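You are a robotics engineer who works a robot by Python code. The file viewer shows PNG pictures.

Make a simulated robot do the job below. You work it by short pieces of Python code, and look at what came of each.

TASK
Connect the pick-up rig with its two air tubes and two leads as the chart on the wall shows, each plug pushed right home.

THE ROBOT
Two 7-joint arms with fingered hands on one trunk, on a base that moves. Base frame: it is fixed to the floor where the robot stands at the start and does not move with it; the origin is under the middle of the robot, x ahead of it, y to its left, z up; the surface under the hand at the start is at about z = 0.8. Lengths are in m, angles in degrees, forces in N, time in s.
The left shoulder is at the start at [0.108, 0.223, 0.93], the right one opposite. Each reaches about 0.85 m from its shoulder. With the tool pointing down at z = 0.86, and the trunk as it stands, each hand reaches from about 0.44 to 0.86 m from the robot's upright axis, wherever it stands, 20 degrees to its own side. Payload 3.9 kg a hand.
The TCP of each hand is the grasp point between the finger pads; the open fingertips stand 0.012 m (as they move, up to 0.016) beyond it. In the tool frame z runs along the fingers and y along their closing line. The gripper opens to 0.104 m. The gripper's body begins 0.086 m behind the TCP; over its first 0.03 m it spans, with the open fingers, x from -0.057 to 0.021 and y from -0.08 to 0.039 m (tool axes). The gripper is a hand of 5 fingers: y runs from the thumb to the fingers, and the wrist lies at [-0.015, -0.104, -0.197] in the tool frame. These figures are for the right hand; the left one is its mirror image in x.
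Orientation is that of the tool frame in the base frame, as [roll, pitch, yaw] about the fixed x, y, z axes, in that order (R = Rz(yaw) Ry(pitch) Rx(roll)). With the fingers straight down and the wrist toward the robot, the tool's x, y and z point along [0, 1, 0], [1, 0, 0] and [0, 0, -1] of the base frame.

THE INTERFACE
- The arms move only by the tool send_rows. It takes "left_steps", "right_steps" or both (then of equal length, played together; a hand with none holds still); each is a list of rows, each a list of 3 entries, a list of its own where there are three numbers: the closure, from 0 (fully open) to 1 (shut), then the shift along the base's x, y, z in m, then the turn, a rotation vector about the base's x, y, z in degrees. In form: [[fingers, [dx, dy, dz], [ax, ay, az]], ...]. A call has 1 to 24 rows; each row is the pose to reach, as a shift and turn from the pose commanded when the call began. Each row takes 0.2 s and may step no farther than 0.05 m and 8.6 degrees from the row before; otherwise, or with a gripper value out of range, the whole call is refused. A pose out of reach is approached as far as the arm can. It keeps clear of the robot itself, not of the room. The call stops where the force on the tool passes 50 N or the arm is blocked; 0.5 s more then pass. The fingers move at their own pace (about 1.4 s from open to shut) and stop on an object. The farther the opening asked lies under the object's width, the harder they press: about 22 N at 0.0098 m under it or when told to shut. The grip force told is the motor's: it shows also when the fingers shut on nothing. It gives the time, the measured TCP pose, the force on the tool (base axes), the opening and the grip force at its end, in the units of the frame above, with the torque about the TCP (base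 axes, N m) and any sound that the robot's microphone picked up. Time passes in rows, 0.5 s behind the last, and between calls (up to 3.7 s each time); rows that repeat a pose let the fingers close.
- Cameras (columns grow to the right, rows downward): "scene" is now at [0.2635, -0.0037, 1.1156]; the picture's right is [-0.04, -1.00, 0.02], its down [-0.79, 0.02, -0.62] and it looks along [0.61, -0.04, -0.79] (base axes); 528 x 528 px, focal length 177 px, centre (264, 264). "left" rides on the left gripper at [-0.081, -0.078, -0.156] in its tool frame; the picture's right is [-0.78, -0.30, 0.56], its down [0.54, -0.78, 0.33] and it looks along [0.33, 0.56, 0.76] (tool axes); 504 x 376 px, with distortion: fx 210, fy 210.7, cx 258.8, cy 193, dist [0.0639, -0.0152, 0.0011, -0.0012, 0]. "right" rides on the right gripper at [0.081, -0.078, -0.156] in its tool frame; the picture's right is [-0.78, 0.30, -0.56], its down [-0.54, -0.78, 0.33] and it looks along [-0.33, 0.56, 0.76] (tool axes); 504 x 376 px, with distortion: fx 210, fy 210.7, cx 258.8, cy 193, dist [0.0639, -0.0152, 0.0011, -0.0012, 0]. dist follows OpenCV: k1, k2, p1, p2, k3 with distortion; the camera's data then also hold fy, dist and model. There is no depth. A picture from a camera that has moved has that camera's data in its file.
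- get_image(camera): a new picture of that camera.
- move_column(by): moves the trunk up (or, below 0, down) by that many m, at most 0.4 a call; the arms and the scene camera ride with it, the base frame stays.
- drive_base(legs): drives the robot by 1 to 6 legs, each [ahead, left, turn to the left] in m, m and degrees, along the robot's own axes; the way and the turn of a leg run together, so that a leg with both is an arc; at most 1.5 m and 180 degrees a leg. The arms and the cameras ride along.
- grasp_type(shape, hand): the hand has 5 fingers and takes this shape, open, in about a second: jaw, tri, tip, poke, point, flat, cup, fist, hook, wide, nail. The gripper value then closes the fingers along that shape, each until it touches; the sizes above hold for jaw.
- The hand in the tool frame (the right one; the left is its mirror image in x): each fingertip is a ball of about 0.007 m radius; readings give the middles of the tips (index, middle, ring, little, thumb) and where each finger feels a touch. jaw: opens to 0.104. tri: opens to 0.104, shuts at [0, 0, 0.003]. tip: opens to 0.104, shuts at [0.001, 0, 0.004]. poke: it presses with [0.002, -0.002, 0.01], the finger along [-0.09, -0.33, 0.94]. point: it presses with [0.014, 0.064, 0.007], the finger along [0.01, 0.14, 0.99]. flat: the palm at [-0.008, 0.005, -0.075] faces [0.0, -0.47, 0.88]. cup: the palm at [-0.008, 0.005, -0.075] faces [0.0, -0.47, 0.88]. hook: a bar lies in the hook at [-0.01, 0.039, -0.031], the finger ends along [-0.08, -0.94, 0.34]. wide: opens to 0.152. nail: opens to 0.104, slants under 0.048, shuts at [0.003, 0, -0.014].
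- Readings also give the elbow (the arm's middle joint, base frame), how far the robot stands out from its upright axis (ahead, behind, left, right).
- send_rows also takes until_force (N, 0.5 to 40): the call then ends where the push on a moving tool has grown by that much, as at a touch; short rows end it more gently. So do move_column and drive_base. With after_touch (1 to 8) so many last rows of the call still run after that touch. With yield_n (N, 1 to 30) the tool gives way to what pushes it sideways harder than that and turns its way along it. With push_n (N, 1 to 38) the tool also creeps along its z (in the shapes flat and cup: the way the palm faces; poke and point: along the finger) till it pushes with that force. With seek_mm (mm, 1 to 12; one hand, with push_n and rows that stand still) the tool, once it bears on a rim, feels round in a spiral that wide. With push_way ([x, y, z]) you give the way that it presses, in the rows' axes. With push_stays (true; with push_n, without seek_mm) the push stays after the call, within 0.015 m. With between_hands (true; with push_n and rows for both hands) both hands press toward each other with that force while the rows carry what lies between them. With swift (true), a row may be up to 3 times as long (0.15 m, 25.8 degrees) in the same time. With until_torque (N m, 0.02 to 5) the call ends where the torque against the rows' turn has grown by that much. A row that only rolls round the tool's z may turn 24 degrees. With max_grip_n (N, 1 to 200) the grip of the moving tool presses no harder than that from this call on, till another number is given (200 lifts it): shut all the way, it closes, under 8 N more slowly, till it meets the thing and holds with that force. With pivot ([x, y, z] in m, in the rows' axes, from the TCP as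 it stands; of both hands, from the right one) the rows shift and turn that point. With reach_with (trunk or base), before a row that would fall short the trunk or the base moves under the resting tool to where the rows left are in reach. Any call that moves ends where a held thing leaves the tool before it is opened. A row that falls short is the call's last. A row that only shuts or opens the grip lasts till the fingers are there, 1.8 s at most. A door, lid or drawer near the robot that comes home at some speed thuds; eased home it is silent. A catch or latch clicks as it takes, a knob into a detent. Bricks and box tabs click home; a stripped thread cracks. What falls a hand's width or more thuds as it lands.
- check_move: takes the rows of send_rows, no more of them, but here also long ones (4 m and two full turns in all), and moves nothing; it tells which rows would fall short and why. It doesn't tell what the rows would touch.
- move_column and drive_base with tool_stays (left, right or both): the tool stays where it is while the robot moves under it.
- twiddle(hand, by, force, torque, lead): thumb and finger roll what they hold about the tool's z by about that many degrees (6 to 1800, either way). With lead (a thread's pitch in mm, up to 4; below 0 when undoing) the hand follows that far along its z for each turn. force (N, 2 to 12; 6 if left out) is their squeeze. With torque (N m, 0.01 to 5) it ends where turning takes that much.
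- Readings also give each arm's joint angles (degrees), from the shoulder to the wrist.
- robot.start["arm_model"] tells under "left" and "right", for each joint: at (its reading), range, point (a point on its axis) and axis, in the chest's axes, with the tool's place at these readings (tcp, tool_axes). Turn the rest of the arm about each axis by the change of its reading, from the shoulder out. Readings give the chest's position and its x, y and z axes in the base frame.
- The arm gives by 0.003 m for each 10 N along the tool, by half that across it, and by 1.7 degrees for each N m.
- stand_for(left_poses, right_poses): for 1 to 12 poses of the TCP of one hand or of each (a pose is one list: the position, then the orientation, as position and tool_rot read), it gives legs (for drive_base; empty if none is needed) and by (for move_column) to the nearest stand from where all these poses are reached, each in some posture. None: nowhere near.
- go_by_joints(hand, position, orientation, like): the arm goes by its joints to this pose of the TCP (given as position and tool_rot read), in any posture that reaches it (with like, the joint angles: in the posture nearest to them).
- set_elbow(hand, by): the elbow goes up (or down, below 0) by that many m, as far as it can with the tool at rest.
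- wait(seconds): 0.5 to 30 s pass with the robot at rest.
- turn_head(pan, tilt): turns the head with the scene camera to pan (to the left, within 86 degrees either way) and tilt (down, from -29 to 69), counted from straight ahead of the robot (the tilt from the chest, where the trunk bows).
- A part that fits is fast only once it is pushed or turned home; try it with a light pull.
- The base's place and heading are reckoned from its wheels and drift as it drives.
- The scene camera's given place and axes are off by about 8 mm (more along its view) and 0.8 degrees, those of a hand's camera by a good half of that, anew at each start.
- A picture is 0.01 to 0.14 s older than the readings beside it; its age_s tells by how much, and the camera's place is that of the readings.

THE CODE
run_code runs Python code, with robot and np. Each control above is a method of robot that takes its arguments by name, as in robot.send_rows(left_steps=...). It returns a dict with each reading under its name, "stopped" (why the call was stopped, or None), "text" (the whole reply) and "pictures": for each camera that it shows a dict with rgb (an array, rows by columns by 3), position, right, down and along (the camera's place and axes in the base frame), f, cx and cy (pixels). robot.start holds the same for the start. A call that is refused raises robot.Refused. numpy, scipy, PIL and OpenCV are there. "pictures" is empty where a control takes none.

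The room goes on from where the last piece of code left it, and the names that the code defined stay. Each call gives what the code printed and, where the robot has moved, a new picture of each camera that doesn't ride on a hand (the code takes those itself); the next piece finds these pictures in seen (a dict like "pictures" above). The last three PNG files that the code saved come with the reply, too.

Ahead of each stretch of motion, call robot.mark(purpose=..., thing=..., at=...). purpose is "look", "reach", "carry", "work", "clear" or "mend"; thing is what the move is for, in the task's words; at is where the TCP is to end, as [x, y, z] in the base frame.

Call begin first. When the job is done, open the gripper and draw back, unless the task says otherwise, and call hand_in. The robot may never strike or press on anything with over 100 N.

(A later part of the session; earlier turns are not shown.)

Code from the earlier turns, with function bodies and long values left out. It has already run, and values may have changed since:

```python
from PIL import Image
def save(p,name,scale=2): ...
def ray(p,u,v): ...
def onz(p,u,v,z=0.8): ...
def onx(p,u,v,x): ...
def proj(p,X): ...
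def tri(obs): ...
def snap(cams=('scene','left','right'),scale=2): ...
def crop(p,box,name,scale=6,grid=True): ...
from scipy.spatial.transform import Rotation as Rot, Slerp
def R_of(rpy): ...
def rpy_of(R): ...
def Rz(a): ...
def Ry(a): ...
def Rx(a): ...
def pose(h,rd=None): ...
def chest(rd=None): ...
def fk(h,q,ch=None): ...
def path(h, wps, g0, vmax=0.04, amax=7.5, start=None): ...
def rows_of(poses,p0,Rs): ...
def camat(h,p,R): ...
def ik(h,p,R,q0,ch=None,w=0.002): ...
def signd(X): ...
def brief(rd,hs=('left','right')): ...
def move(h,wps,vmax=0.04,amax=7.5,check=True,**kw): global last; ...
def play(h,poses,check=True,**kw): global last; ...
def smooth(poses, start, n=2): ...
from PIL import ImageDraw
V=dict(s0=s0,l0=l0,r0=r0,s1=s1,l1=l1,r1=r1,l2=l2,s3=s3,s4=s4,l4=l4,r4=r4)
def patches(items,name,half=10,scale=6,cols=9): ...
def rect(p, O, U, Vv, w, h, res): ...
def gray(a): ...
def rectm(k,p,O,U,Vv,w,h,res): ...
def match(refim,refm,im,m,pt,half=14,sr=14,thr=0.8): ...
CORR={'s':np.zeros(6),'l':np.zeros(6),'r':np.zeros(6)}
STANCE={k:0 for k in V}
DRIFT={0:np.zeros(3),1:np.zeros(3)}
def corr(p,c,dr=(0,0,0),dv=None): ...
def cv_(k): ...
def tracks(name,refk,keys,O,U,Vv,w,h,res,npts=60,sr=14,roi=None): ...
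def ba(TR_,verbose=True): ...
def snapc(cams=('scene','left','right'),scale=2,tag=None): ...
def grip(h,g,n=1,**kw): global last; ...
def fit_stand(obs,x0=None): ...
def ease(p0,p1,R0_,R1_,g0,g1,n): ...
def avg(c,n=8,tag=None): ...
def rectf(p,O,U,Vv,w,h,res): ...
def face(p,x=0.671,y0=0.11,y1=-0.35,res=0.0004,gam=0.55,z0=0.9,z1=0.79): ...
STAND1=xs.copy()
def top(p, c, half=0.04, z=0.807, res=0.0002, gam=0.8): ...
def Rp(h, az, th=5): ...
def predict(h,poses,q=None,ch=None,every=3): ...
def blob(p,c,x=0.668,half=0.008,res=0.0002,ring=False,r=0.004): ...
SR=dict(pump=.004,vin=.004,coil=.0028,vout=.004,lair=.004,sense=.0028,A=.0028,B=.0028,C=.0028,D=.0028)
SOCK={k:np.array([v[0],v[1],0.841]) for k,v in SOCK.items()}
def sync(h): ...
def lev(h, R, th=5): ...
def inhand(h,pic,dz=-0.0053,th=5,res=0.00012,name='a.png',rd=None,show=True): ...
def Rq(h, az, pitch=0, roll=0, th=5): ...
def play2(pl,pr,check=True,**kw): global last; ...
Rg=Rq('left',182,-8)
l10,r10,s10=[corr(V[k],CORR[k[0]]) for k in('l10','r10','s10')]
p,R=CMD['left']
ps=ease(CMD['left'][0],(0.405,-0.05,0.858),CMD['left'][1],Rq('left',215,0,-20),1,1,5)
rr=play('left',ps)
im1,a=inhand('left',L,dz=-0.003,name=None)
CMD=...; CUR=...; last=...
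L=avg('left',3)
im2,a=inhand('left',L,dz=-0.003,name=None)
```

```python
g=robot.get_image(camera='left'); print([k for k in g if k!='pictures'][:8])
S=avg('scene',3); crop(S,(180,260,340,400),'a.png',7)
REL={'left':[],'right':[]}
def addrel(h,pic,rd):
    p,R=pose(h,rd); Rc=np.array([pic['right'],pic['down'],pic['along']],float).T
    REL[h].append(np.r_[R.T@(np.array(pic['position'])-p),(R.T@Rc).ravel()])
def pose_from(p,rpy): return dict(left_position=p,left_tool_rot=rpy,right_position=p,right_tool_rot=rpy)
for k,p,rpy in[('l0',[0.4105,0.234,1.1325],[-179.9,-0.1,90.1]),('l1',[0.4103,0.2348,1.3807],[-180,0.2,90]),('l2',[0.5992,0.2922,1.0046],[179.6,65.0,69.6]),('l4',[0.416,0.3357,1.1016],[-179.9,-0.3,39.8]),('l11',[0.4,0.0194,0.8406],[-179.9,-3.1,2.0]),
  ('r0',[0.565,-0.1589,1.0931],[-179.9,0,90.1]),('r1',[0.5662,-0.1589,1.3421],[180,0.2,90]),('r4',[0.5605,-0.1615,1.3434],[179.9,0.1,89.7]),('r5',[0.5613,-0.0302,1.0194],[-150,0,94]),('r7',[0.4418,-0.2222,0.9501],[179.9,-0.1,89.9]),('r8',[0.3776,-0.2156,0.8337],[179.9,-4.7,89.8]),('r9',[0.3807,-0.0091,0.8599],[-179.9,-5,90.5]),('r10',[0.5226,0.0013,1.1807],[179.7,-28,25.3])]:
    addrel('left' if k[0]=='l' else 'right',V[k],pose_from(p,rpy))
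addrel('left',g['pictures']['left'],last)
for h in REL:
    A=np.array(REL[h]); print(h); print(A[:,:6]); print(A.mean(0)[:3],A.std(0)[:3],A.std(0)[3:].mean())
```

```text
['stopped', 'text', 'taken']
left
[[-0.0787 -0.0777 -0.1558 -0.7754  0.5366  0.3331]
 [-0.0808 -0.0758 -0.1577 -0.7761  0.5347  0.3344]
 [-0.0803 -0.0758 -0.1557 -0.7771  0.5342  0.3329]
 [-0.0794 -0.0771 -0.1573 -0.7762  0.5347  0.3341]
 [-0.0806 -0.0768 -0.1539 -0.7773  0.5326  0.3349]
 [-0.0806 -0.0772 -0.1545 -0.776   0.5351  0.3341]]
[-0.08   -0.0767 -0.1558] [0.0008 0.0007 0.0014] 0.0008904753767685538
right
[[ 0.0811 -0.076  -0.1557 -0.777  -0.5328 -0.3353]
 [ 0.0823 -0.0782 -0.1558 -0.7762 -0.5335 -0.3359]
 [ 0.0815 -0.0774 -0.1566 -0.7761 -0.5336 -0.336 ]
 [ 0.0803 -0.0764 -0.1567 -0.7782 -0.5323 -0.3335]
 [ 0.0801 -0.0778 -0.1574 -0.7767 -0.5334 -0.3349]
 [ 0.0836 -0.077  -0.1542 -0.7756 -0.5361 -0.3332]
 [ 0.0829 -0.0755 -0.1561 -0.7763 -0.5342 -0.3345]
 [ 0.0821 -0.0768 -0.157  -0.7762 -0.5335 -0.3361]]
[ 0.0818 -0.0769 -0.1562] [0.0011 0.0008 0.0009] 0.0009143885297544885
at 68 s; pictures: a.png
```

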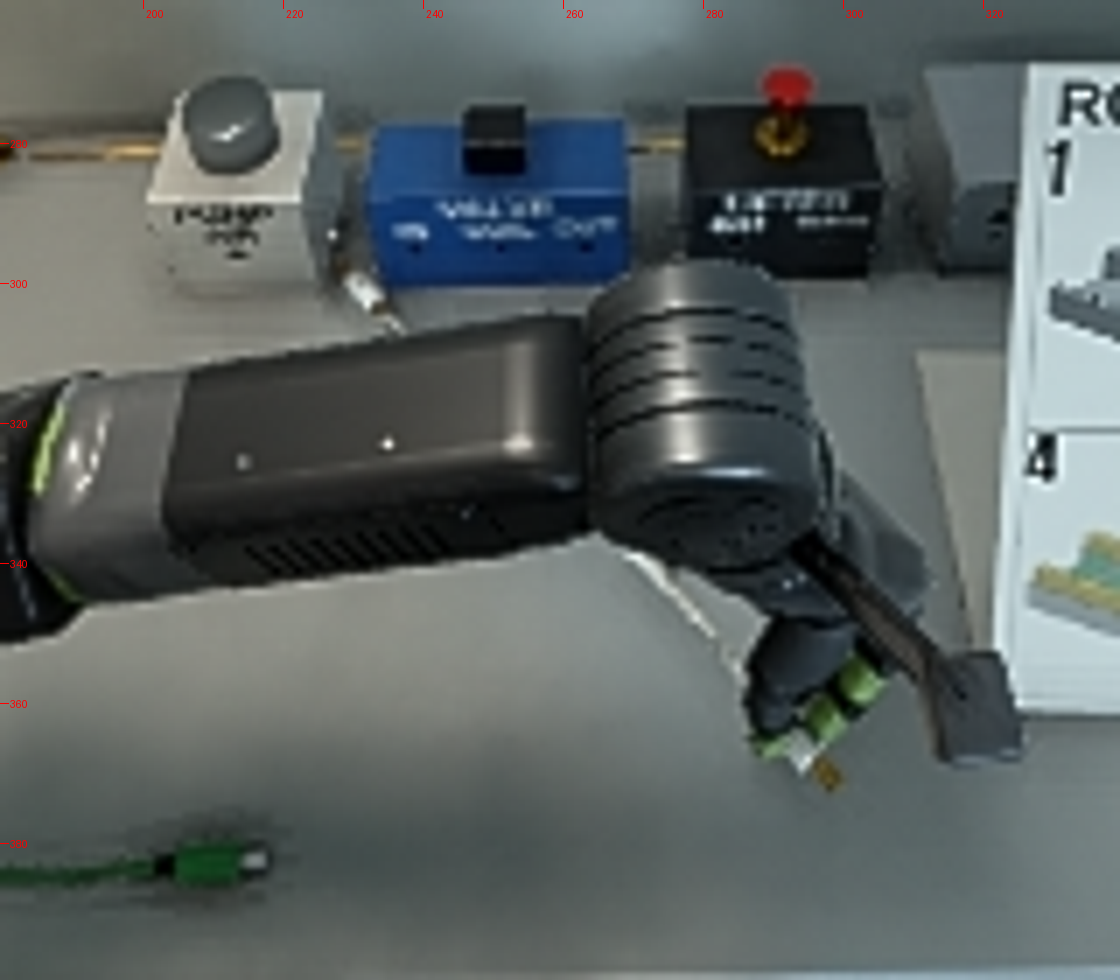

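```python
MOUNT={}
for h in REL:
    A=np.array(REL[h]).mean(0); u_,_,v_=np.linalg.svd(A[3:].reshape(3,3))
    MOUNT[h]=(np.array([0.081 if h=='right' else -0.081,-0.0775,-0.156]),u_@v_)
def tcp_cam(h,raw):
    Rc=np.array([raw['right'],raw['down'],raw['along']],float).T; u_,_,v_=np.linalg.svd(Rc); Rc=u_@v_
    R=Rc@MOUNT[h][1].T; return np.array(raw['position'])-R@MOUNT[h][0],R
def avg(c,n=4,tag=None):
    ps=[robot.get_image(camera=c)['pictures'][c] for _ in range(n)]
    p=dict(ps[-1]); p['rgb']=np.mean([np.asarray(q['rgb'],np.float32) for q in ps],0)
    if tag is not None: V[c[0]+tag]=p; STANCE[c[0]+tag]=CUR
    q=corr(p,CORR[c[0]])
    if c!='scene': q['tcp']=tcp_cam(c,p)
    return q
def inhand(h,pic,dz=-0.003,th=5,res=0.00012,name=None):
    p,R=pic['tcp']; F=lev(h,R,th)
    O=p+F@[0.042,0.02,dz]
    a=rectf(pic,O,-F[:,1],-F[:,0],0.04,0.065,res)
    im=Image.fromarray(np.clip(255*np.clip(a/255,0,1)**0.7,0,255).astype(np.uint8)); d=ImageDraw.Draw(im)
    for y in np.arange(-0.015,0.016,0.005):
        u=(0.02-y)/res; d.line([(u,0),(u,8)],fill=(255,0,0)); d.text((u-8,9),'%.0f'%(y*1000),fill=(255,0,0))
    for x in np.arange(-0.02,0.041,0.005):
        v=(0.042-x)/res; d.line([(0,v),(8,v)],fill=(255,0,0)); d.text((10,v-5),'%.0f'%(x*1000),fill=(255,0,0))
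    for v in range(0,im.height,12): d.line([(0.02/res,v),(0.02/res,v+3)],fill=(255,0,0))
    if name: im.save(name)
    return np.array(im),a
def stand_pts(xs):
    R=Rot.from_rotvec(xs[3:]).as_matrix(); P=[]
    for y in np.linspace(-0.21,0.21,29):
        for t in np.linspace(0,1,21): P.append((0.151*t,y,0.262*t))
    for y in(-0.127,0.127):
        for t in np.linspace(0,1,14): P.append((0.18+(0.095-0.18)*t,y,0.165*t))
    return np.array(P)@R.T+xs[:3]
BOX=[((0.667,0.003,0.8),(0.75,0.093,0.886)),((0.683,0.02,0.8),(0.737,0.074,0.917)),((0.668,-0.181,0.8),(0.73,-0.033,0.886)),((0.685,-0.122,0.8),(0.715,-0.092,0.912)),((0.669,-0.324,0.8),(0.74,-0.218,0.886)),((0.693,-0.286,0.8),(0.718,-0.261,0.935)),((0.671,-0.568,0.8),(0.77,-0.366,0.886)),((0.805,-2,0),(1,2,3)),((0.33,-0.63,0.76),(0.8,0.87,0.8006)),((0.42,0.275,0.8),(0.52,0.325,0.835)),((0.5,0.41,0.8),(0.77,0.53,0.88))]
BN=['pump','cyl','valve','cube','lifter','cup','ctrl','wall','table','roller','track']
SP=stand_pts(STAND1)
def spheres(h,q,ch=None):
    p,R,pts,ax=fk(h,q,ch); s=1 if h=='right' else -1; o=[]
    for t in np.linspace(0,1,6): o.append(('upper',pts[1]+(pts[3]-pts[1])*t,0.06))
    for t in np.linspace(0,1,8): o.append(('fore',pts[3]+(pts[5]-pts[3])*t,0.052))
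    for t in(-0.025,0.025): o.append(('wrist',pts[5]+ax[5]*t,0.048))
    for v,r in(((-0.015,-0.07,-0.15),0.033),((-0.015,-0.045,-0.115),0.036),((-0.02,-0.01,-0.095),0.036),((0.005,0.035,-0.06),0.014),((-0.045,0.03,-0.06),0.014),((-0.035,0.015,-0.035),0.012),((0.005,-0.04,-0.06),0.018)): o.append(('hand',p+R@(np.array(v)*[s,1,1]),r))
    o.append(('cam',p+R@np.array([s*0.085,-0.086,-0.167]),0.03))
    return o
def clear(h,q,ch=None):
    best={}
    for n,c,r in spheres(h,q,ch):
        ds=[('stand',np.linalg.norm(SP-c,axis=1).min()-r)]+[(bn,np.linalg.norm(c-np.clip(c,a,b))-r) for bn,(a,b) in zip(BN,BOX)]
        for k,d in ds:
            if d<best.get(k,(9,))[0]: best[k]=(round(float(d),3),n)
    return {k:v for k,v in best.items() if v[0]<0.045}
def predict(h,poses,q=None,ch=None,every=3):
    q=np.array(last[h+'_joint angles'] if q is None else q,float)
    for i,(p,R,g) in enumerate(poses):
        q,e,ea=ik(h,p,R,q,ch); c=clear(h,q,ch); c.pop('table',None) if c.get('table',(1,))[0]>0.015 else None
        if i%every==0 or i==len(poses)-1 or e>0.002: print(i,p.round(3),q.round(0),round(e,4),round(ea,1),'elb',fk(h,q,ch)[2][3].round(2),c)
    return q
ps=smooth(path('left',[((0.43,-0.235,0.858),Rq('left',265,0,-25),1),((0.48,-0.225,0.856),Rq('left',320,0,-25),1),((0.56,-0.24,0.85),Rq('left',358,0,-28),1),((0.60,-0.246,0.845),Rq('left',358,0,-28),1)],1,start=CMD['left']),CMD['left'])
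q=predict('left',ps,every=2)
predict('left',[(np.array([0.652,-0.246,0.845]),Rq('left',358,0,-28),1)],q)
print(robot.check_move(left_steps=rows_of(ps[:24],*CMD['left']))['text'])
```

```text
0 [ 0.407 -0.243  0.859] [ 54.  12. -78. 109.  49. -88.  43.] 0.0 0.0 elb [0.39 0.1  1.02] {}
2 [ 0.415 -0.24   0.859] [ 52.  12. -76. 109.  45. -92.  55.] 0.0 0.0 elb [0.39 0.1  1.01] {}
4 [ 0.422 -0.238  0.858] [ 50.  11. -74. 108.  42. -97.  67.] 0.0 0.0 elb [0.38 0.09 1.  ] {}
6 [ 0.431 -0.235  0.858] [  49.   10.  -72.  107.   40. -102.   79.] 0.0 0.0 elb [0.38 0.09 1.  ] {}
8 [ 0.442 -0.232  0.858] [  47.    9.  -69.  107.   37. -105.   89.] 0.0 0.0 elb [0.37 0.08 0.99] {}
10 [ 0.455 -0.23   0.857] [  45.    8.  -67.  105.   34. -109.  100.] 0.0 0.0 elb [0.36 0.07 0.98] {}
12 [ 0.468 -0.228  0.856] [  43.    6.  -64.  103.   31. -113.  110.] 0.0 0.0 elb [0.36 0.07 0.98] {}
14 [ 0.483 -0.226  0.856] [  44.    5.  -64.  100.   31. -114.  122.] 0.0 0.0 elb [0.36 0.06 0.98] {}
16 [ 0.507 -0.23   0.854] [  45.    3.  -62.   94.   31. -114.  132.] 0.0 0.0 elb [0.37 0.05 0.98] {}
18 [ 0.533 -0.235  0.852] [  46.   -0.  -59.   87.   29. -114.  139.] 0.0 0.0 elb [0.37 0.03 0.99] {}
20 [ 0.563 -0.24   0.849] [  47.   -4.  -55.   79.   27. -113.  147.] 0.0 0.0 elb [0.37 0.01 0.99] {}
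22 [ 0.6   -0.246  0.845] [  51.   -7.  -54.   67.   27. -108.  143.] 0.0 0.0 elb [ 0.39 -0.01  1.01] {'stand': (0.039, 'wrist')}
0 [ 0.652 -0.246  0.845] [  58.  -11.  -53.   50.   28. -100.  136.] 0.0 0.0 elb [ 0.4  -0.03  1.05] {'stand': (0.037, 'wrist'), 'valve': (0.001, 'hand'), 'lifter': (0.018, 'hand'), 'cup': (0.024, 'hand')}
every row is in reach
left fingertips at the last pose, as now bent (base frame): [[0.61, -0.236, 0.836], [0.592, -0.237, 0.835], [0.571, -0.218, 0.903], [0.558, -0.218, 0.906], [0.6, -0.257, 0.848]]
at 68 s; pictures: scene
```

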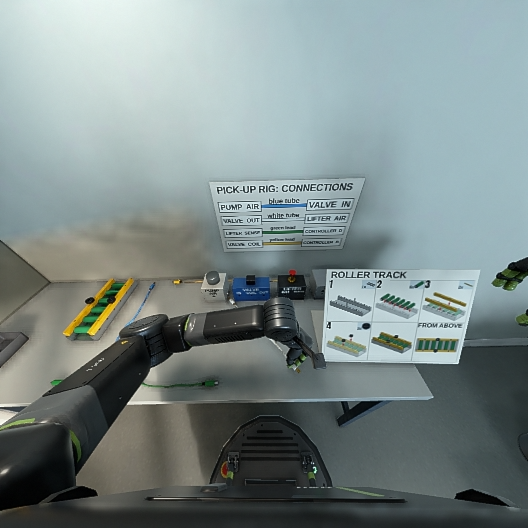

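```python
ps=smooth(path('left',[((0.43,-0.235,0.858),Rq('left',265,0,-24),1),((0.475,-0.228,0.856),Rq('left',320,0,-25),1),((0.52,-0.235,0.852),Rq('left',345,0,-25),1)],1,start=CMD['left']),CMD['left'])
rr=play('left',ps)
print(last['left_fingertips'])
L=avg('left',6,'12'); im2,a=inhand('left',L,name='a.png'); save(L,'left.png')
print(L['tcp'][0],CMD['left'][0],rpy_of(L['tcp'][1]),rpy_of(CMD['left'][1]))
Image.fromarray(face(L,0.669,y0=-0.08,y1=-0.42,res=0.0003)).save('b.png')
for n in('coil','vout','lair','sense'): print(n,blob(L,SOCK[n][1:],x=SOCK[n][0],r=SR[n],ring=n in('lair','sense')))
```

```text
left p [0.522, -0.2346, 0.8509] rot [-155.0, 4.5, 167.2] F [0.3, -0.4, -0.1] T [-0.03, -0.02, -0.05] w 0.0065 ff 10.4 q [59.8, 4.9, -78.1, 89.5, 49.5, -106.4, 155.4]
t 72.4 stopped None {'left_touch': [[-0.0091, 0.0068, 0.0056], [0.0083, 0.0065, 0.0044], None, None, [0.0001, -0.0057, 0.005]], "left joints allow a turn about the tool's z of": [360.0, -30.0]}
[[-0.0091, 0.0122, 0.0039], [0.0091, 0.0101, 0.0042], [0.025, -0.0042, -0.0653], [0.0367, -0.0054, -0.0702], [0.0001, -0.0108, 0.0034]]
[ 0.5241 -0.2351  0.851 ] [ 0.52  -0.235  0.852] [-154.8743    4.4642  167.1151] [-154.9162    4.5305  167.1175]
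coil (array([ 0.668 , -0.1134,  0.8434]), 0.6937342286109924)
vout (array([ 0.6684, -0.1609,  0.8438]), 0.4333789050579071)
lair (array([ 0.6692, -0.248 ,  0.8434]), 0.35132914781570435)
sense (array([ 0.6697, -0.3049,  0.843 ]), 0.8155711889266968)
at 76 s; pictures: scene, a.png, left.png, b.png
```

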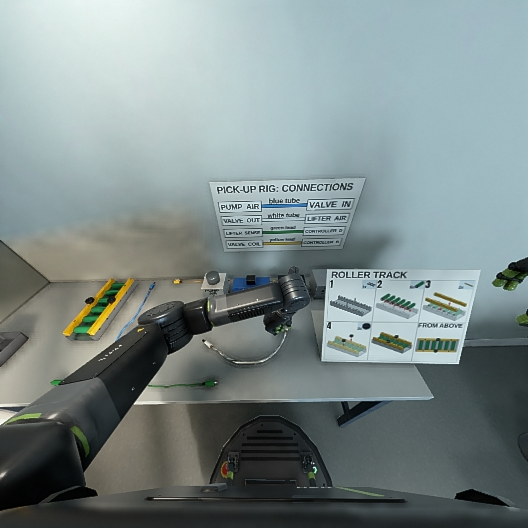

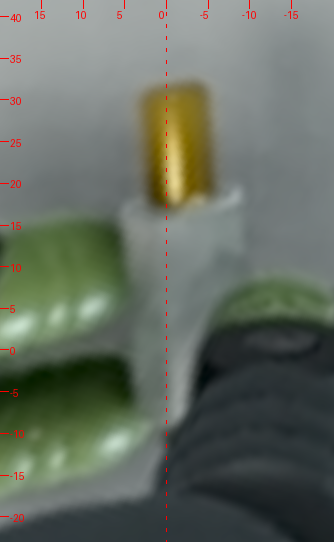

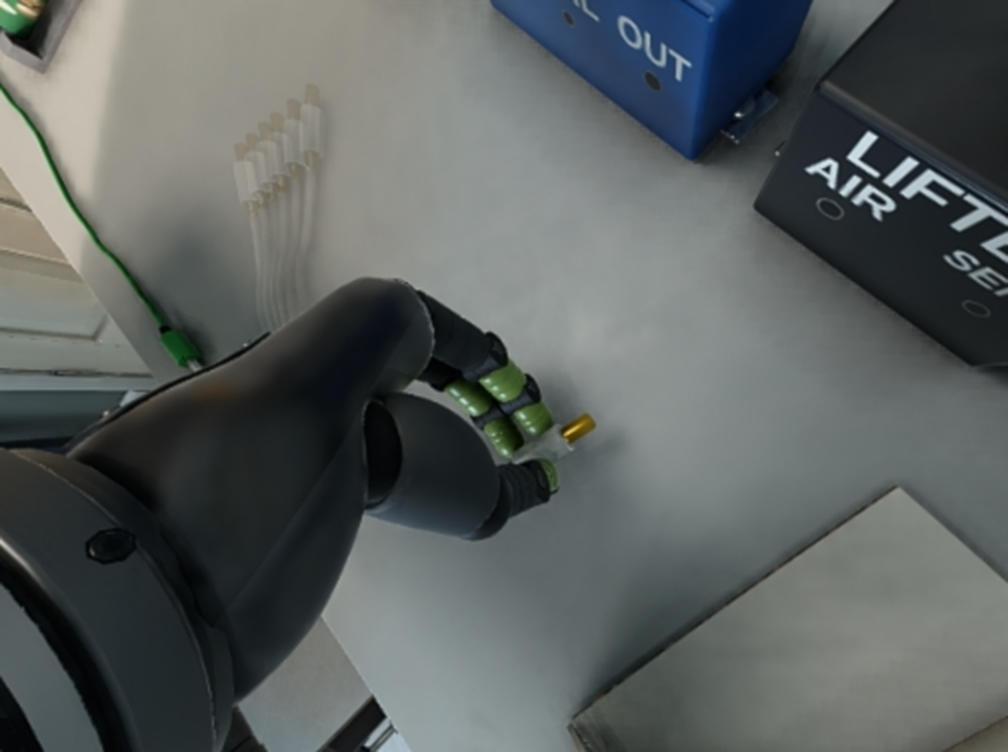

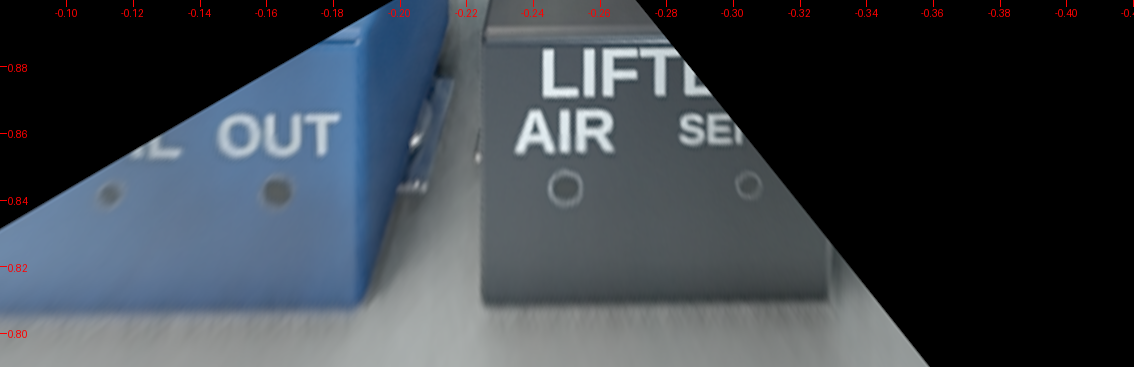

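```python
def withtcp(k):
    h='left' if k[0]=='l' else 'right'; q=corr(V[k],CORR[k[0]]); q['tcp']=tcp_cam(h,V[k]); return q
def overlay(pic,balls,box,name,scale=10,pts=()):
    im=Image.fromarray(np.clip(255*np.clip(np.asarray(pic['rgb'],float)/255,0,1)**0.7,0,255).astype(np.uint8)).crop(box); im=im.resize((im.width*scale,im.height*scale),Image.BICUBIC); d=ImageDraw.Draw(im)
    p,R=pic['tcp']
    for b,r in balls:
        X=p+R@np.array(b); v=X-pic['position']; v/=np.linalg.norm(v); e1=np.cross(v,[0,0,1.]); e1/=np.linalg.norm(e1); e2=np.cross(v,e1)
        uv=proj(pic,[X+r*(np.cos(a)*e1+np.sin(a)*e2) for a in np.linspace(0,2*np.pi,40)])
        d.line([tuple((w-box[:2]+0.5)*scale) for w in uv],fill=(255,0,0))
    for X in pts:
        w=(proj(pic,X)[0]-box[:2]+0.5)*scale; d.ellipse([w[0]-2,w[1]-2,w[0]+2,w[1]+2],fill=(0,0,255))
    if name: im.save(name)
    return np.array(im)
l11=withtcp('l11')
a1=overlay(l11,[([-0.0092,0.0235,0.0042],0.007),([0.0095,0.0235,0.0041],0.007),([0.0001,-0.0247,0.0033],0.007)],(235,180,305,275),None,8)
a2=overlay(L,[(b,0.007) for b in(last['left_fingertips'][i] for i in(0,1,4))]+[(b,0.0005) for b in last['left_touch'] if b],(235,180,305,275),None,8)
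Image.fromarray(np.hstack([a1,a2])).save('a.png')
print(l11['tcp'][0])
for z in(0.8085,0.8105,0.8125): print(z,onz(l11,291.5,228,z))
L=avg('left',2); save(L,'left.png')
```

```text
[0.4007 0.0189 0.8386]
0.8085 [0.3886 0.0221 0.8085]
0.8105 [0.3878 0.0229 0.8105]
0.8125 [0.3869 0.0238 0.8125]
at 77 s; pictures: a.png, left.png
```

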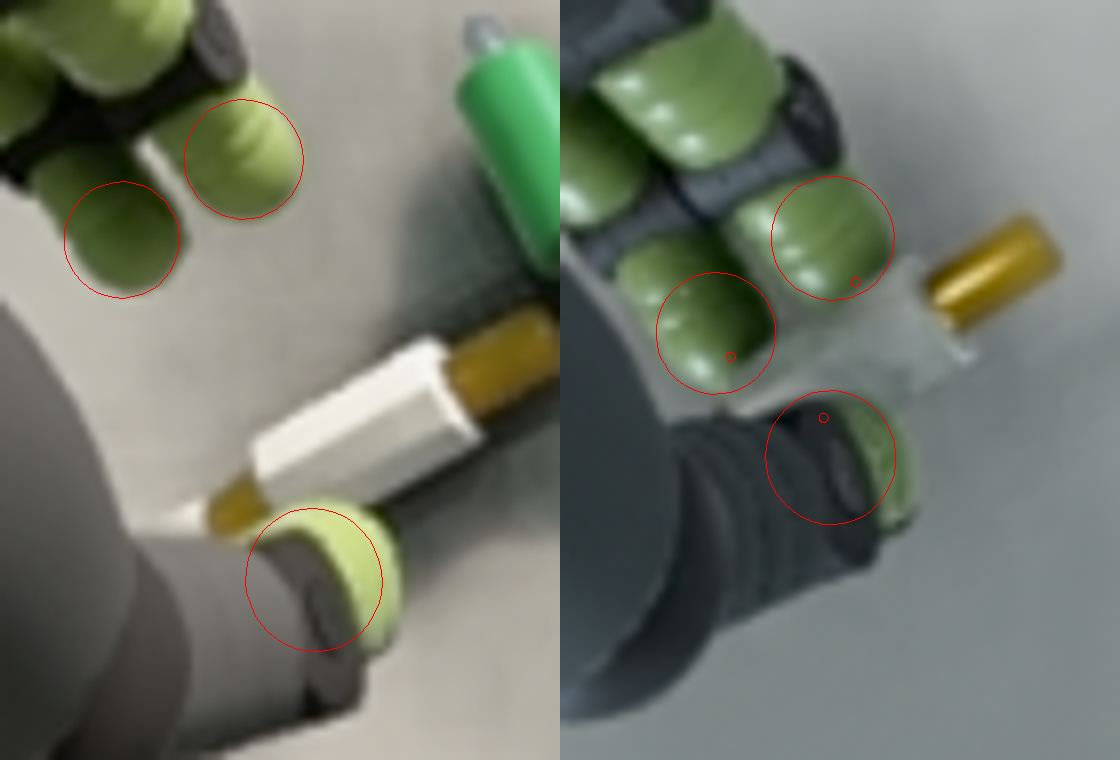

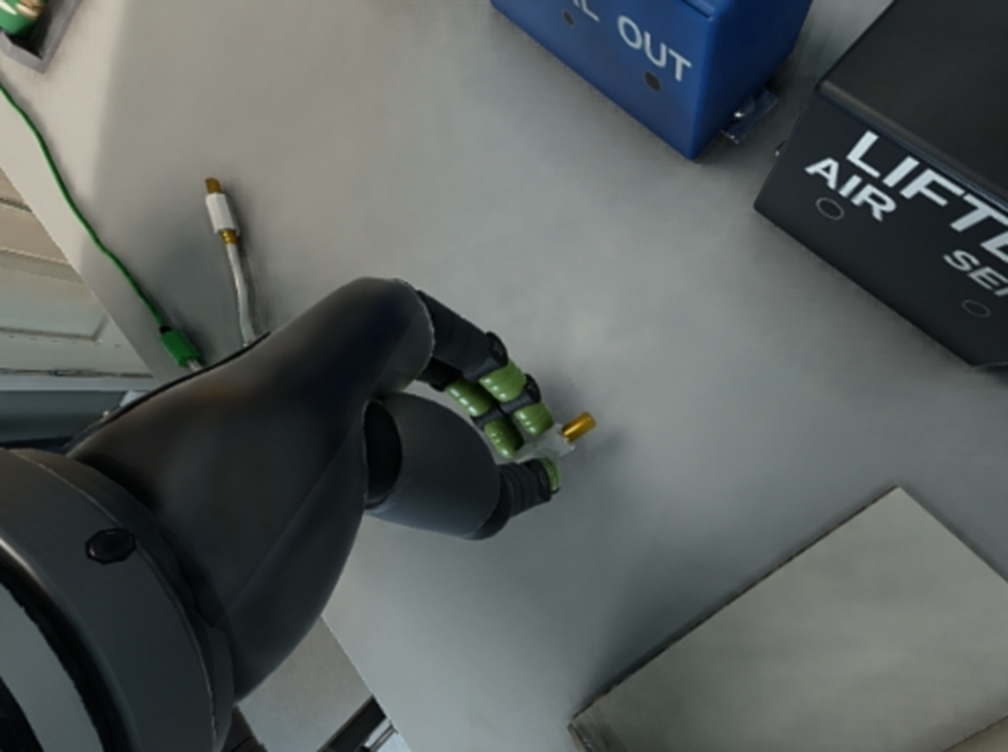

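```python
def aim(h,sock,tip,yaw,pitch,roll,gap,az=0.3,th=5):
    Fp=Rz(az)@Rx(roll); Fl=Fp@(Rz(yaw)@Ry(-pitch)).T
    return np.array(sock)-gap*Fp[:,0]-Fl@np.array(tip), Fl@Rp(h,0,th)
def tipnow(h,tip,th=5):
    p,R=tcp_cam(h,robot.get_image(camera=h)['pictures'][h]); return p+lev(h,R,th)@np.array(tip)
def csync(h):
    CMD[h]=tcp_cam(h,robot.get_image(camera=h)['pictures'][h]); return CMD[h]
sock=np.array([0.6702,-0.2497,0.841]); tip=[0.0309,0.0008,-0.007]
csync('left')
pA,RA=aim('left',sock,tip,3,0,-24,0.03); pB,_=aim('left',sock,tip,3,0,-24,0.006)
ps=ease(CMD['left'][0],pA,CMD['left'][1],RA,1,1,4)+ease(pA,pB,RA,RA,1,1,3)
predict('left',ps)
rr=play('left',ps)
print(tipnow('left',tip)-sock)
L=avg('left',2); im2,a=inhand('left',L,dz=-0.007,name='a.png'); save(L,'left.png')
```

```text
0 [ 0.539 -0.237  0.85 ] [  61.    3.  -77.   84.   49. -105.  154.] 0.0 0.0 elb [0.42 0.05 1.05] {}
3 [ 0.609 -0.246  0.847] [  64.   -4.  -76.   63.   48. -100.  153.] 0.0 0.0 elb [0.42 0.   1.07] {'stand': (0.028, 'wrist'), 'valve': (0.044, 'hand')}
6 [ 0.633 -0.246  0.847] [ 66.  -7. -75.  55.  49. -97. 148.] 0.0 0.0 elb [ 0.42 -0.01  1.08] {'stand': (0.023, 'wrist'), 'valve': (0.021, 'hand'), 'lifter': (0.031, 'hand'), 'cup': (0.044, 'hand')}
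left p [0.63, -0.2452, 0.8473] rot [-156.1, 5.8, 179.6] F [0.2, 0.4, -0.5] T [0.02, -0.02, 0.02] w 0.0065 ff 9.9 q [71.4, -4.6, -85.7, 58.2, 59.3, -93.7, 153.9]
t 79.3 stopped None {'left_touch': [[-0.0098, 0.0071, 0.0058], [0.0095, 0.0063, 0.0062], None, None, [-0.0006, -0.0059, 0.0047]], "left joints allow a turn about the tool's z of": [230.0, -50.0]}
[-0.0082  0.0012 -0.0001]
at 79 s; pictures: scene, a.png, left.png
```

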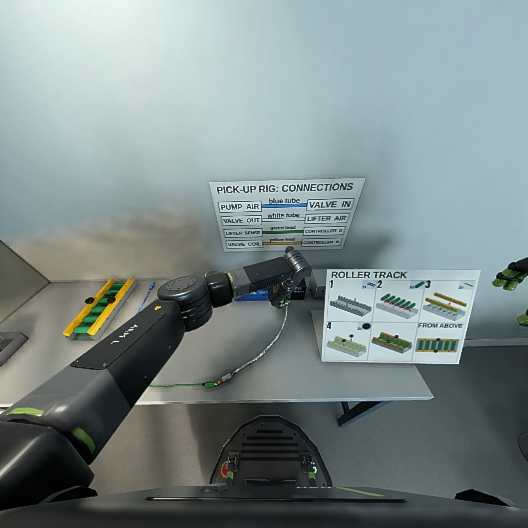

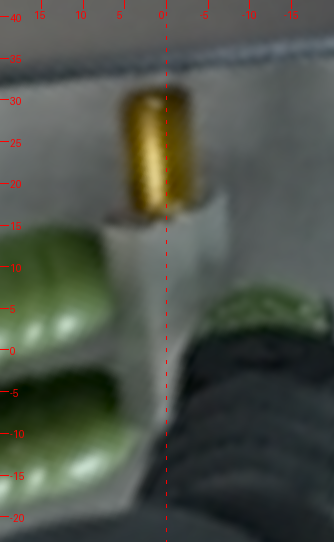

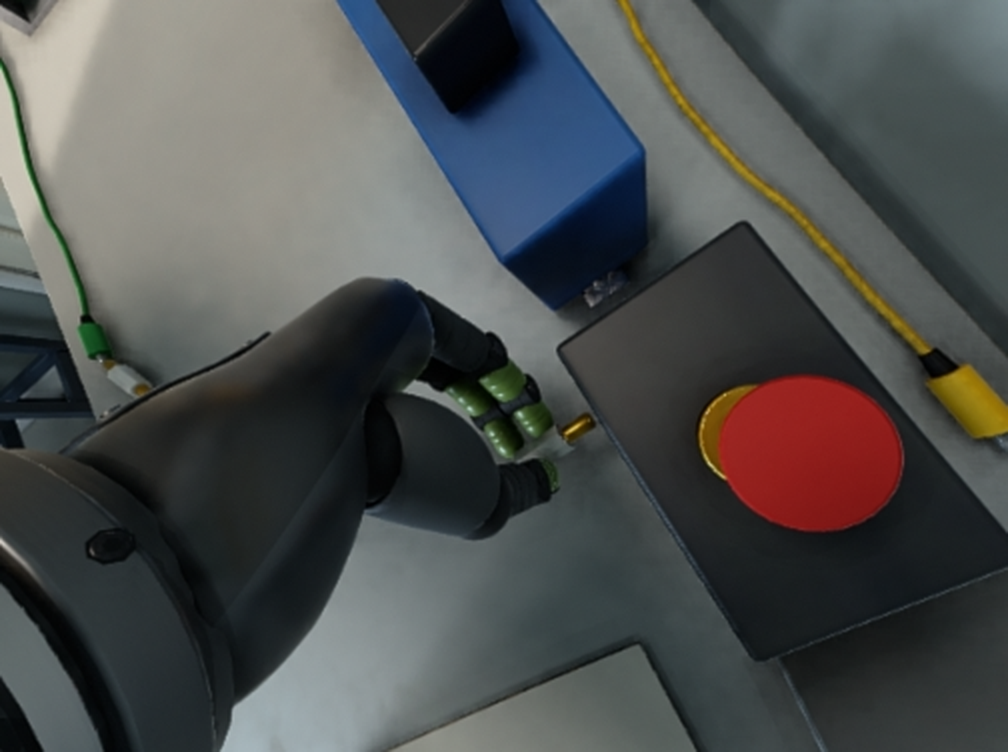

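```python
print(onz(L,279,174.5,0.886),onz(L,379,329.5,0.886))
robot.mark(purpose="work",thing="white tube's plug into LIFTER AIR",at=[0.654,-0.246,0.847])
e=tipnow('left',tip)-sock
p,R=CMD['left']
rr=move('left',[(p+[0.004,-e[1],-e[2]],R,1),(p+[0.024,-e[1],-e[2]],R,1)],vmax=0.002,until_force=3)
print(tipnow('left',tip)-sock,last['left_fingertips'])
L=avg('left',2); im2,a=inhand('left',L,dz=-0.007,name='a.png')
```

```text
[ 0.6713 -0.2247  0.886 ] [ 0.6724 -0.3298  0.886 ]
left p [0.6361, -0.2472, 0.8469] rot [-156.1, 5.8, 179.5] F [-1.4, 0.0, -0.3] T [0.03, 0.01, -0.02] w 0.0065 ff 9.9 q [71.6, -5.9, -85.3, 55.1, 59.1, -93.0, 152.1]
t 81.3 stopped stopped in row 7 (left hand): the force on the tool changed by as much as was asked; the commanded pose now lies on the row's line, as far along as the tool got {'left_touch': [[-0.0095, 0.0065, 0.0057], [0.0093, 0.0056, 0.0061], None, None, [0.0007, -0.0056, 0.0066]], "left joints allow a turn about the tool's z of": [230.0, -40.0], 'stopped in row 7 (left hand)': "the force on the tool changed by as much as was asked; the commanded pose now lies on the row's line, as far along as the tool got"}
[-0.0021 -0.      0.0006] [[-0.0081, 0.0106, 0.0046], [0.0091, 0.0101, 0.0042], [0.025, -0.0042, -0.0653], [0.0367, -0.0054, -0.0702], [0.0, -0.0113, 0.003]]
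at 81 s; pictures: scene, a.png
```

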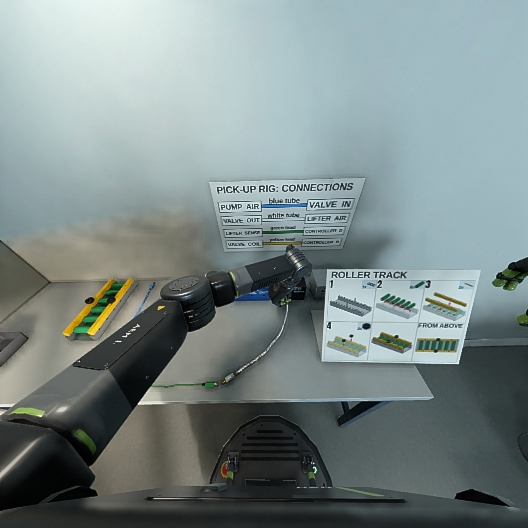

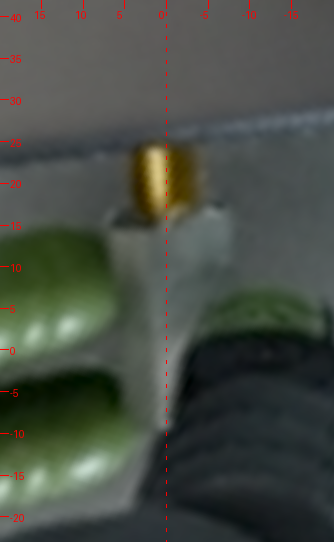

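```python
def seek(h,n=12,mm=3,rows=4):
    global last
    last=robot.send_rows(**{h+'_steps':[[1.0,[0,0,0],[0,0,0]]]*rows},push_n=n,seek_mm=mm,push_way=[1,0.005,0])
    brief(last,(h,)); csync(h); return last
rr=seek('left')
print(tipnow('left',tip)-sock,last['left_fingertips'])
L=avg('left',2); im2,a=inhand('left',L,dz=-0.007,name='a.png'); save(L,'left.png')
```

```text
left p [0.6532, -0.2447, 0.8485] rot [-155.9, 2.8, -177.2] F [-6.5, 0.7, 0.3] T [0.01, 0.0, 0.07] w 0.0072 ff 4.9 q [72.3, -10.1, -82.6, 43.3, 60.6, -93.0, 146.9]
t 87.7 stopped stopped in row 4 (left hand): it sank and bears again, or is held from two sides; the commanded pose is now the measured one {'left_mean force': [-4.79, 0.91, 0.44], 'left_touch': [[-0.0154, 0.019, -0.0123], [0.0042, 0.0071, 0.0108], None, None, [-0.0014, -0.003, 0.007]], 'right_mean force': [0.01, -0.14, 0.01], "left joints allow a turn about the tool's z of": [210.0, -20.0], 'the left tool went since the first touch': [0.0155, 0.0016, 0.0009], 'stopped in row 4 (left hand)': 'it sank and bears again, or is held from two sides; the commanded pose is now the measured one'}
[ 0.0148  0.0038 -0.0008] [[-0.0083, 0.0078, 0.0025], [0.0098, 0.009, 0.0035], [0.0252, -0.0057, -0.0603], [0.036, -0.0069, -0.0667], [0.0004, -0.0067, 0.0023]]
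at 88 s; pictures: scene, a.png, left.png
```

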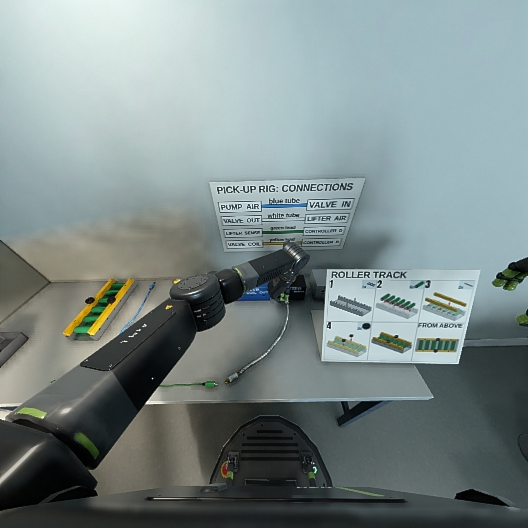

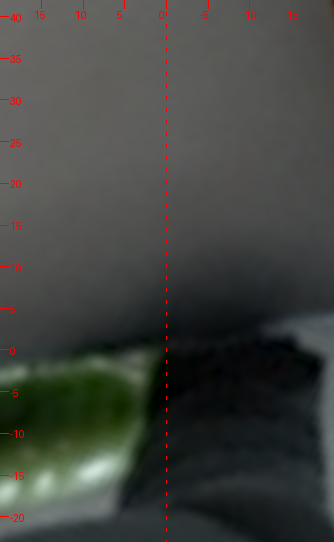

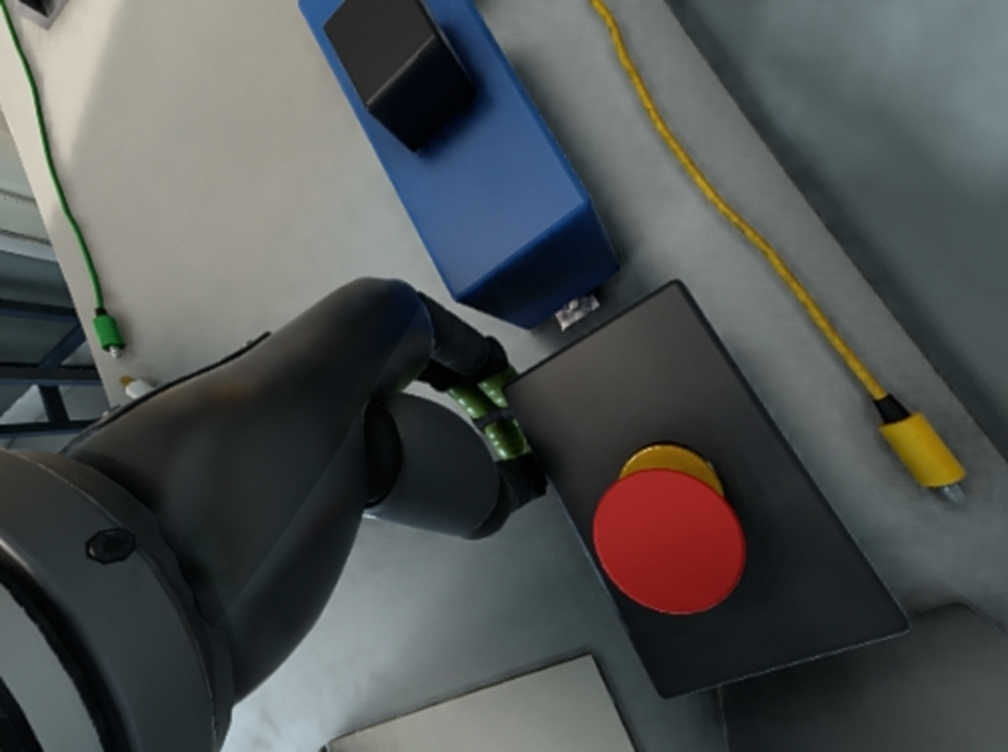

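```python
S=avg('scene',4); 
q=dict(S); q['rgb']=255*(S['rgb']/255)**0.6
crop(q,(255,270,315,330),'a.png',15)
p,R=L['tcp']; print(p,[ (p+R@np.array(t)).round(4) for t in last['left_touch'] if t],[ (p+R@np.array(t)).round(4) for t in last['left_fingertips']])
print(proj(S,[sock,sock-[0.027,0,0],sock-[0.04,0,0],sock-[0.08,0,0]]))
```

```text
[ 0.6544 -0.2441  0.8479] [array([ 0.6685, -0.221 ,  0.8521]), array([ 0.6506, -0.2422,  0.835 ]), array([ 0.6562, -0.2496,  0.8429])] [array([ 0.6626, -0.2376,  0.8428]), array([ 0.6446, -0.2378,  0.8406]), array([ 0.6257, -0.2259,  0.9041]), array([ 0.6146, -0.2249,  0.9099]), array([ 0.6543, -0.2512,  0.8486])]
[[285.366  293.6686]
 [286.0027 298.9854]
 [286.3225 301.656 ]
 [287.3654 310.3644]]
at 88 s; pictures: a.png
```

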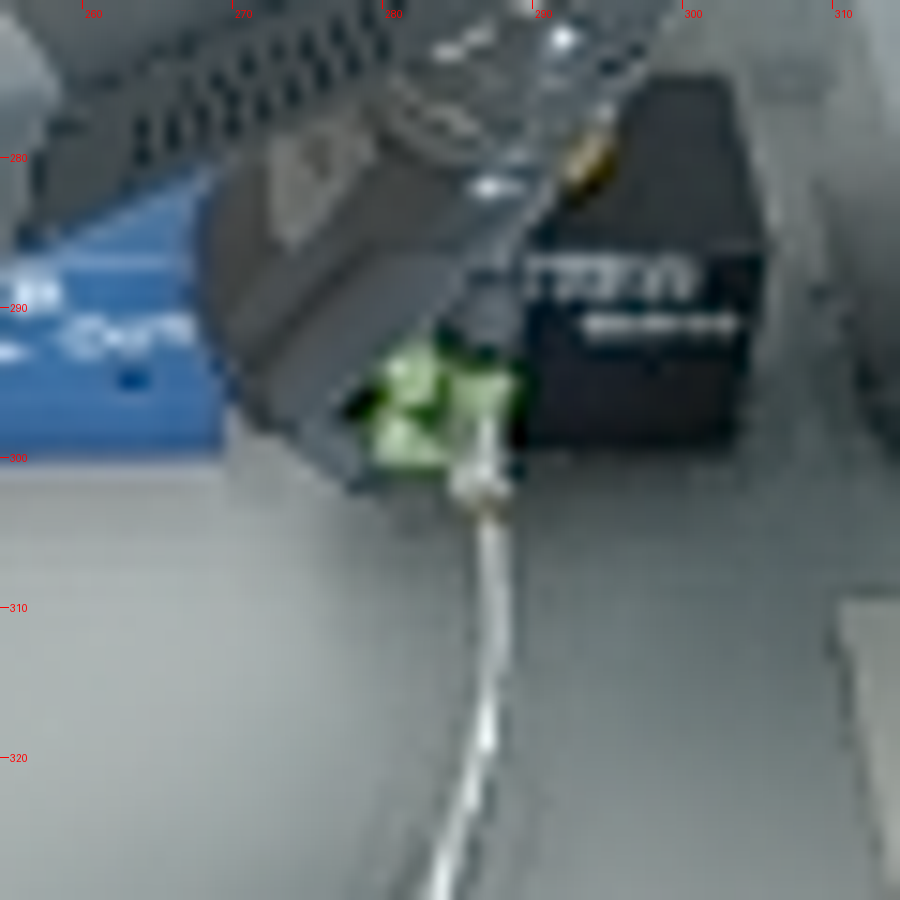

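```python
robot.mark(purpose="mend",thing="white tube's plug that slid in the fingers at LIFTER AIR",at=[0.56,-0.23,0.885])
p,R=CMD['left']
rr=play('left',[(p+[-0.002,0,0],R,0.85),(p+[-0.002,0,0],R,0.7),(p+[-0.002,0,0],R,0.68)])
ps=smooth(path('left',[(p+[-0.012,0.008,0.025],R,0.68),((0.55,-0.22,0.89),Rq('left',340,0,-22),0.68)],0.68,vmax=0.025,start=CMD['left']),CMD['left'],1)
rr=play('left',ps)
L=avg('left',1); save(L,'left.png')
```

```text
left p [0.6509, -0.2447, 0.8471] rot [-155.9, 2.7, -177.3] F [-1.1, -0.4, 0.0] T [0.03, -0.01, -0.01] w 0.0327 ff 0.1 q [72.1, -9.7, -82.6, 44.2, 60.3, -93.1, 147.5]
t 89.9 stopped None {'left_mean force': [-0.42, 0.09, -0.02], 'left_touch': [[-0.017, 0.025, 0.0016], None, None, None, None], 'right_mean force': [-0.03, 0.03, -0.13], "left joints allow a turn about the tool's z of": [210.0, -20.0]}
left p [0.5478, -0.2226, 0.8893] rot [-158.0, 4.7, 162.0] F [-1.1, 0.1, 0.2] T [-0.03, 0.01, 0.0] w 0.034 ff 0.1 q [75.1, 6.3, -88.8, 88.1, 63.5, -100.3, 153.9]
t 91.8 stopped None {"left joints allow a turn about the tool's z of": [360.0, -30.0]}
at 92 s; pictures: scene, left.png
```

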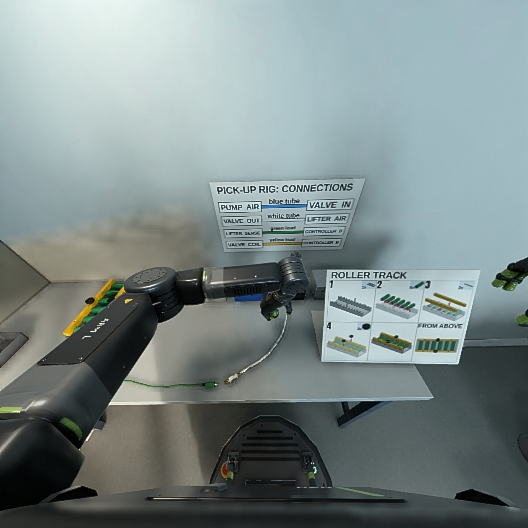

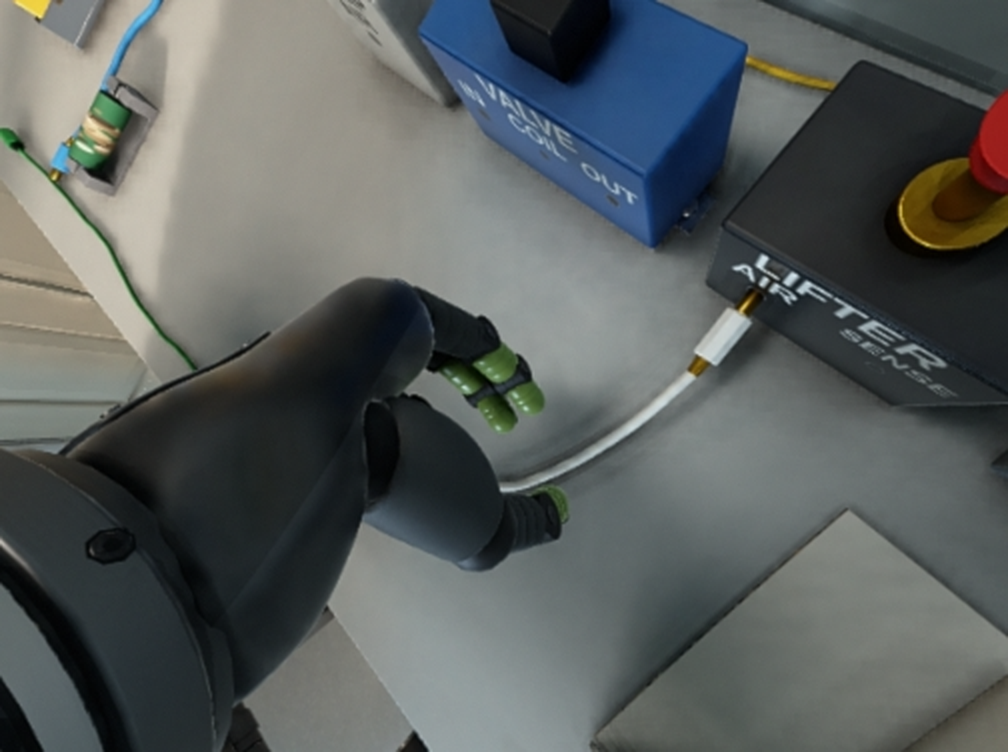

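```python
L=avg('left',4,'13'); S=avg('scene',4,'13'); print(robot.get_image(camera='left')['text'])
q=dict(L); q['rgb']=255*(L['rgb']/255)**0.7
crop(q,(335,130,395,200),'a.png',14)
q=dict(S); q['rgb']=255*(S['rgb']/255)**0.6
crop(q,(255,270,315,330),'b.png',15)
Image.fromarray(face(L,0.670,y0=-0.03,y1=-0.35,res=0.0003)).save('c.png')
print(proj(L,[sock]))
```

```text
taken
[[381.5016 144.8428]]
at 92 s; pictures: a.png, b.png, c.png
```

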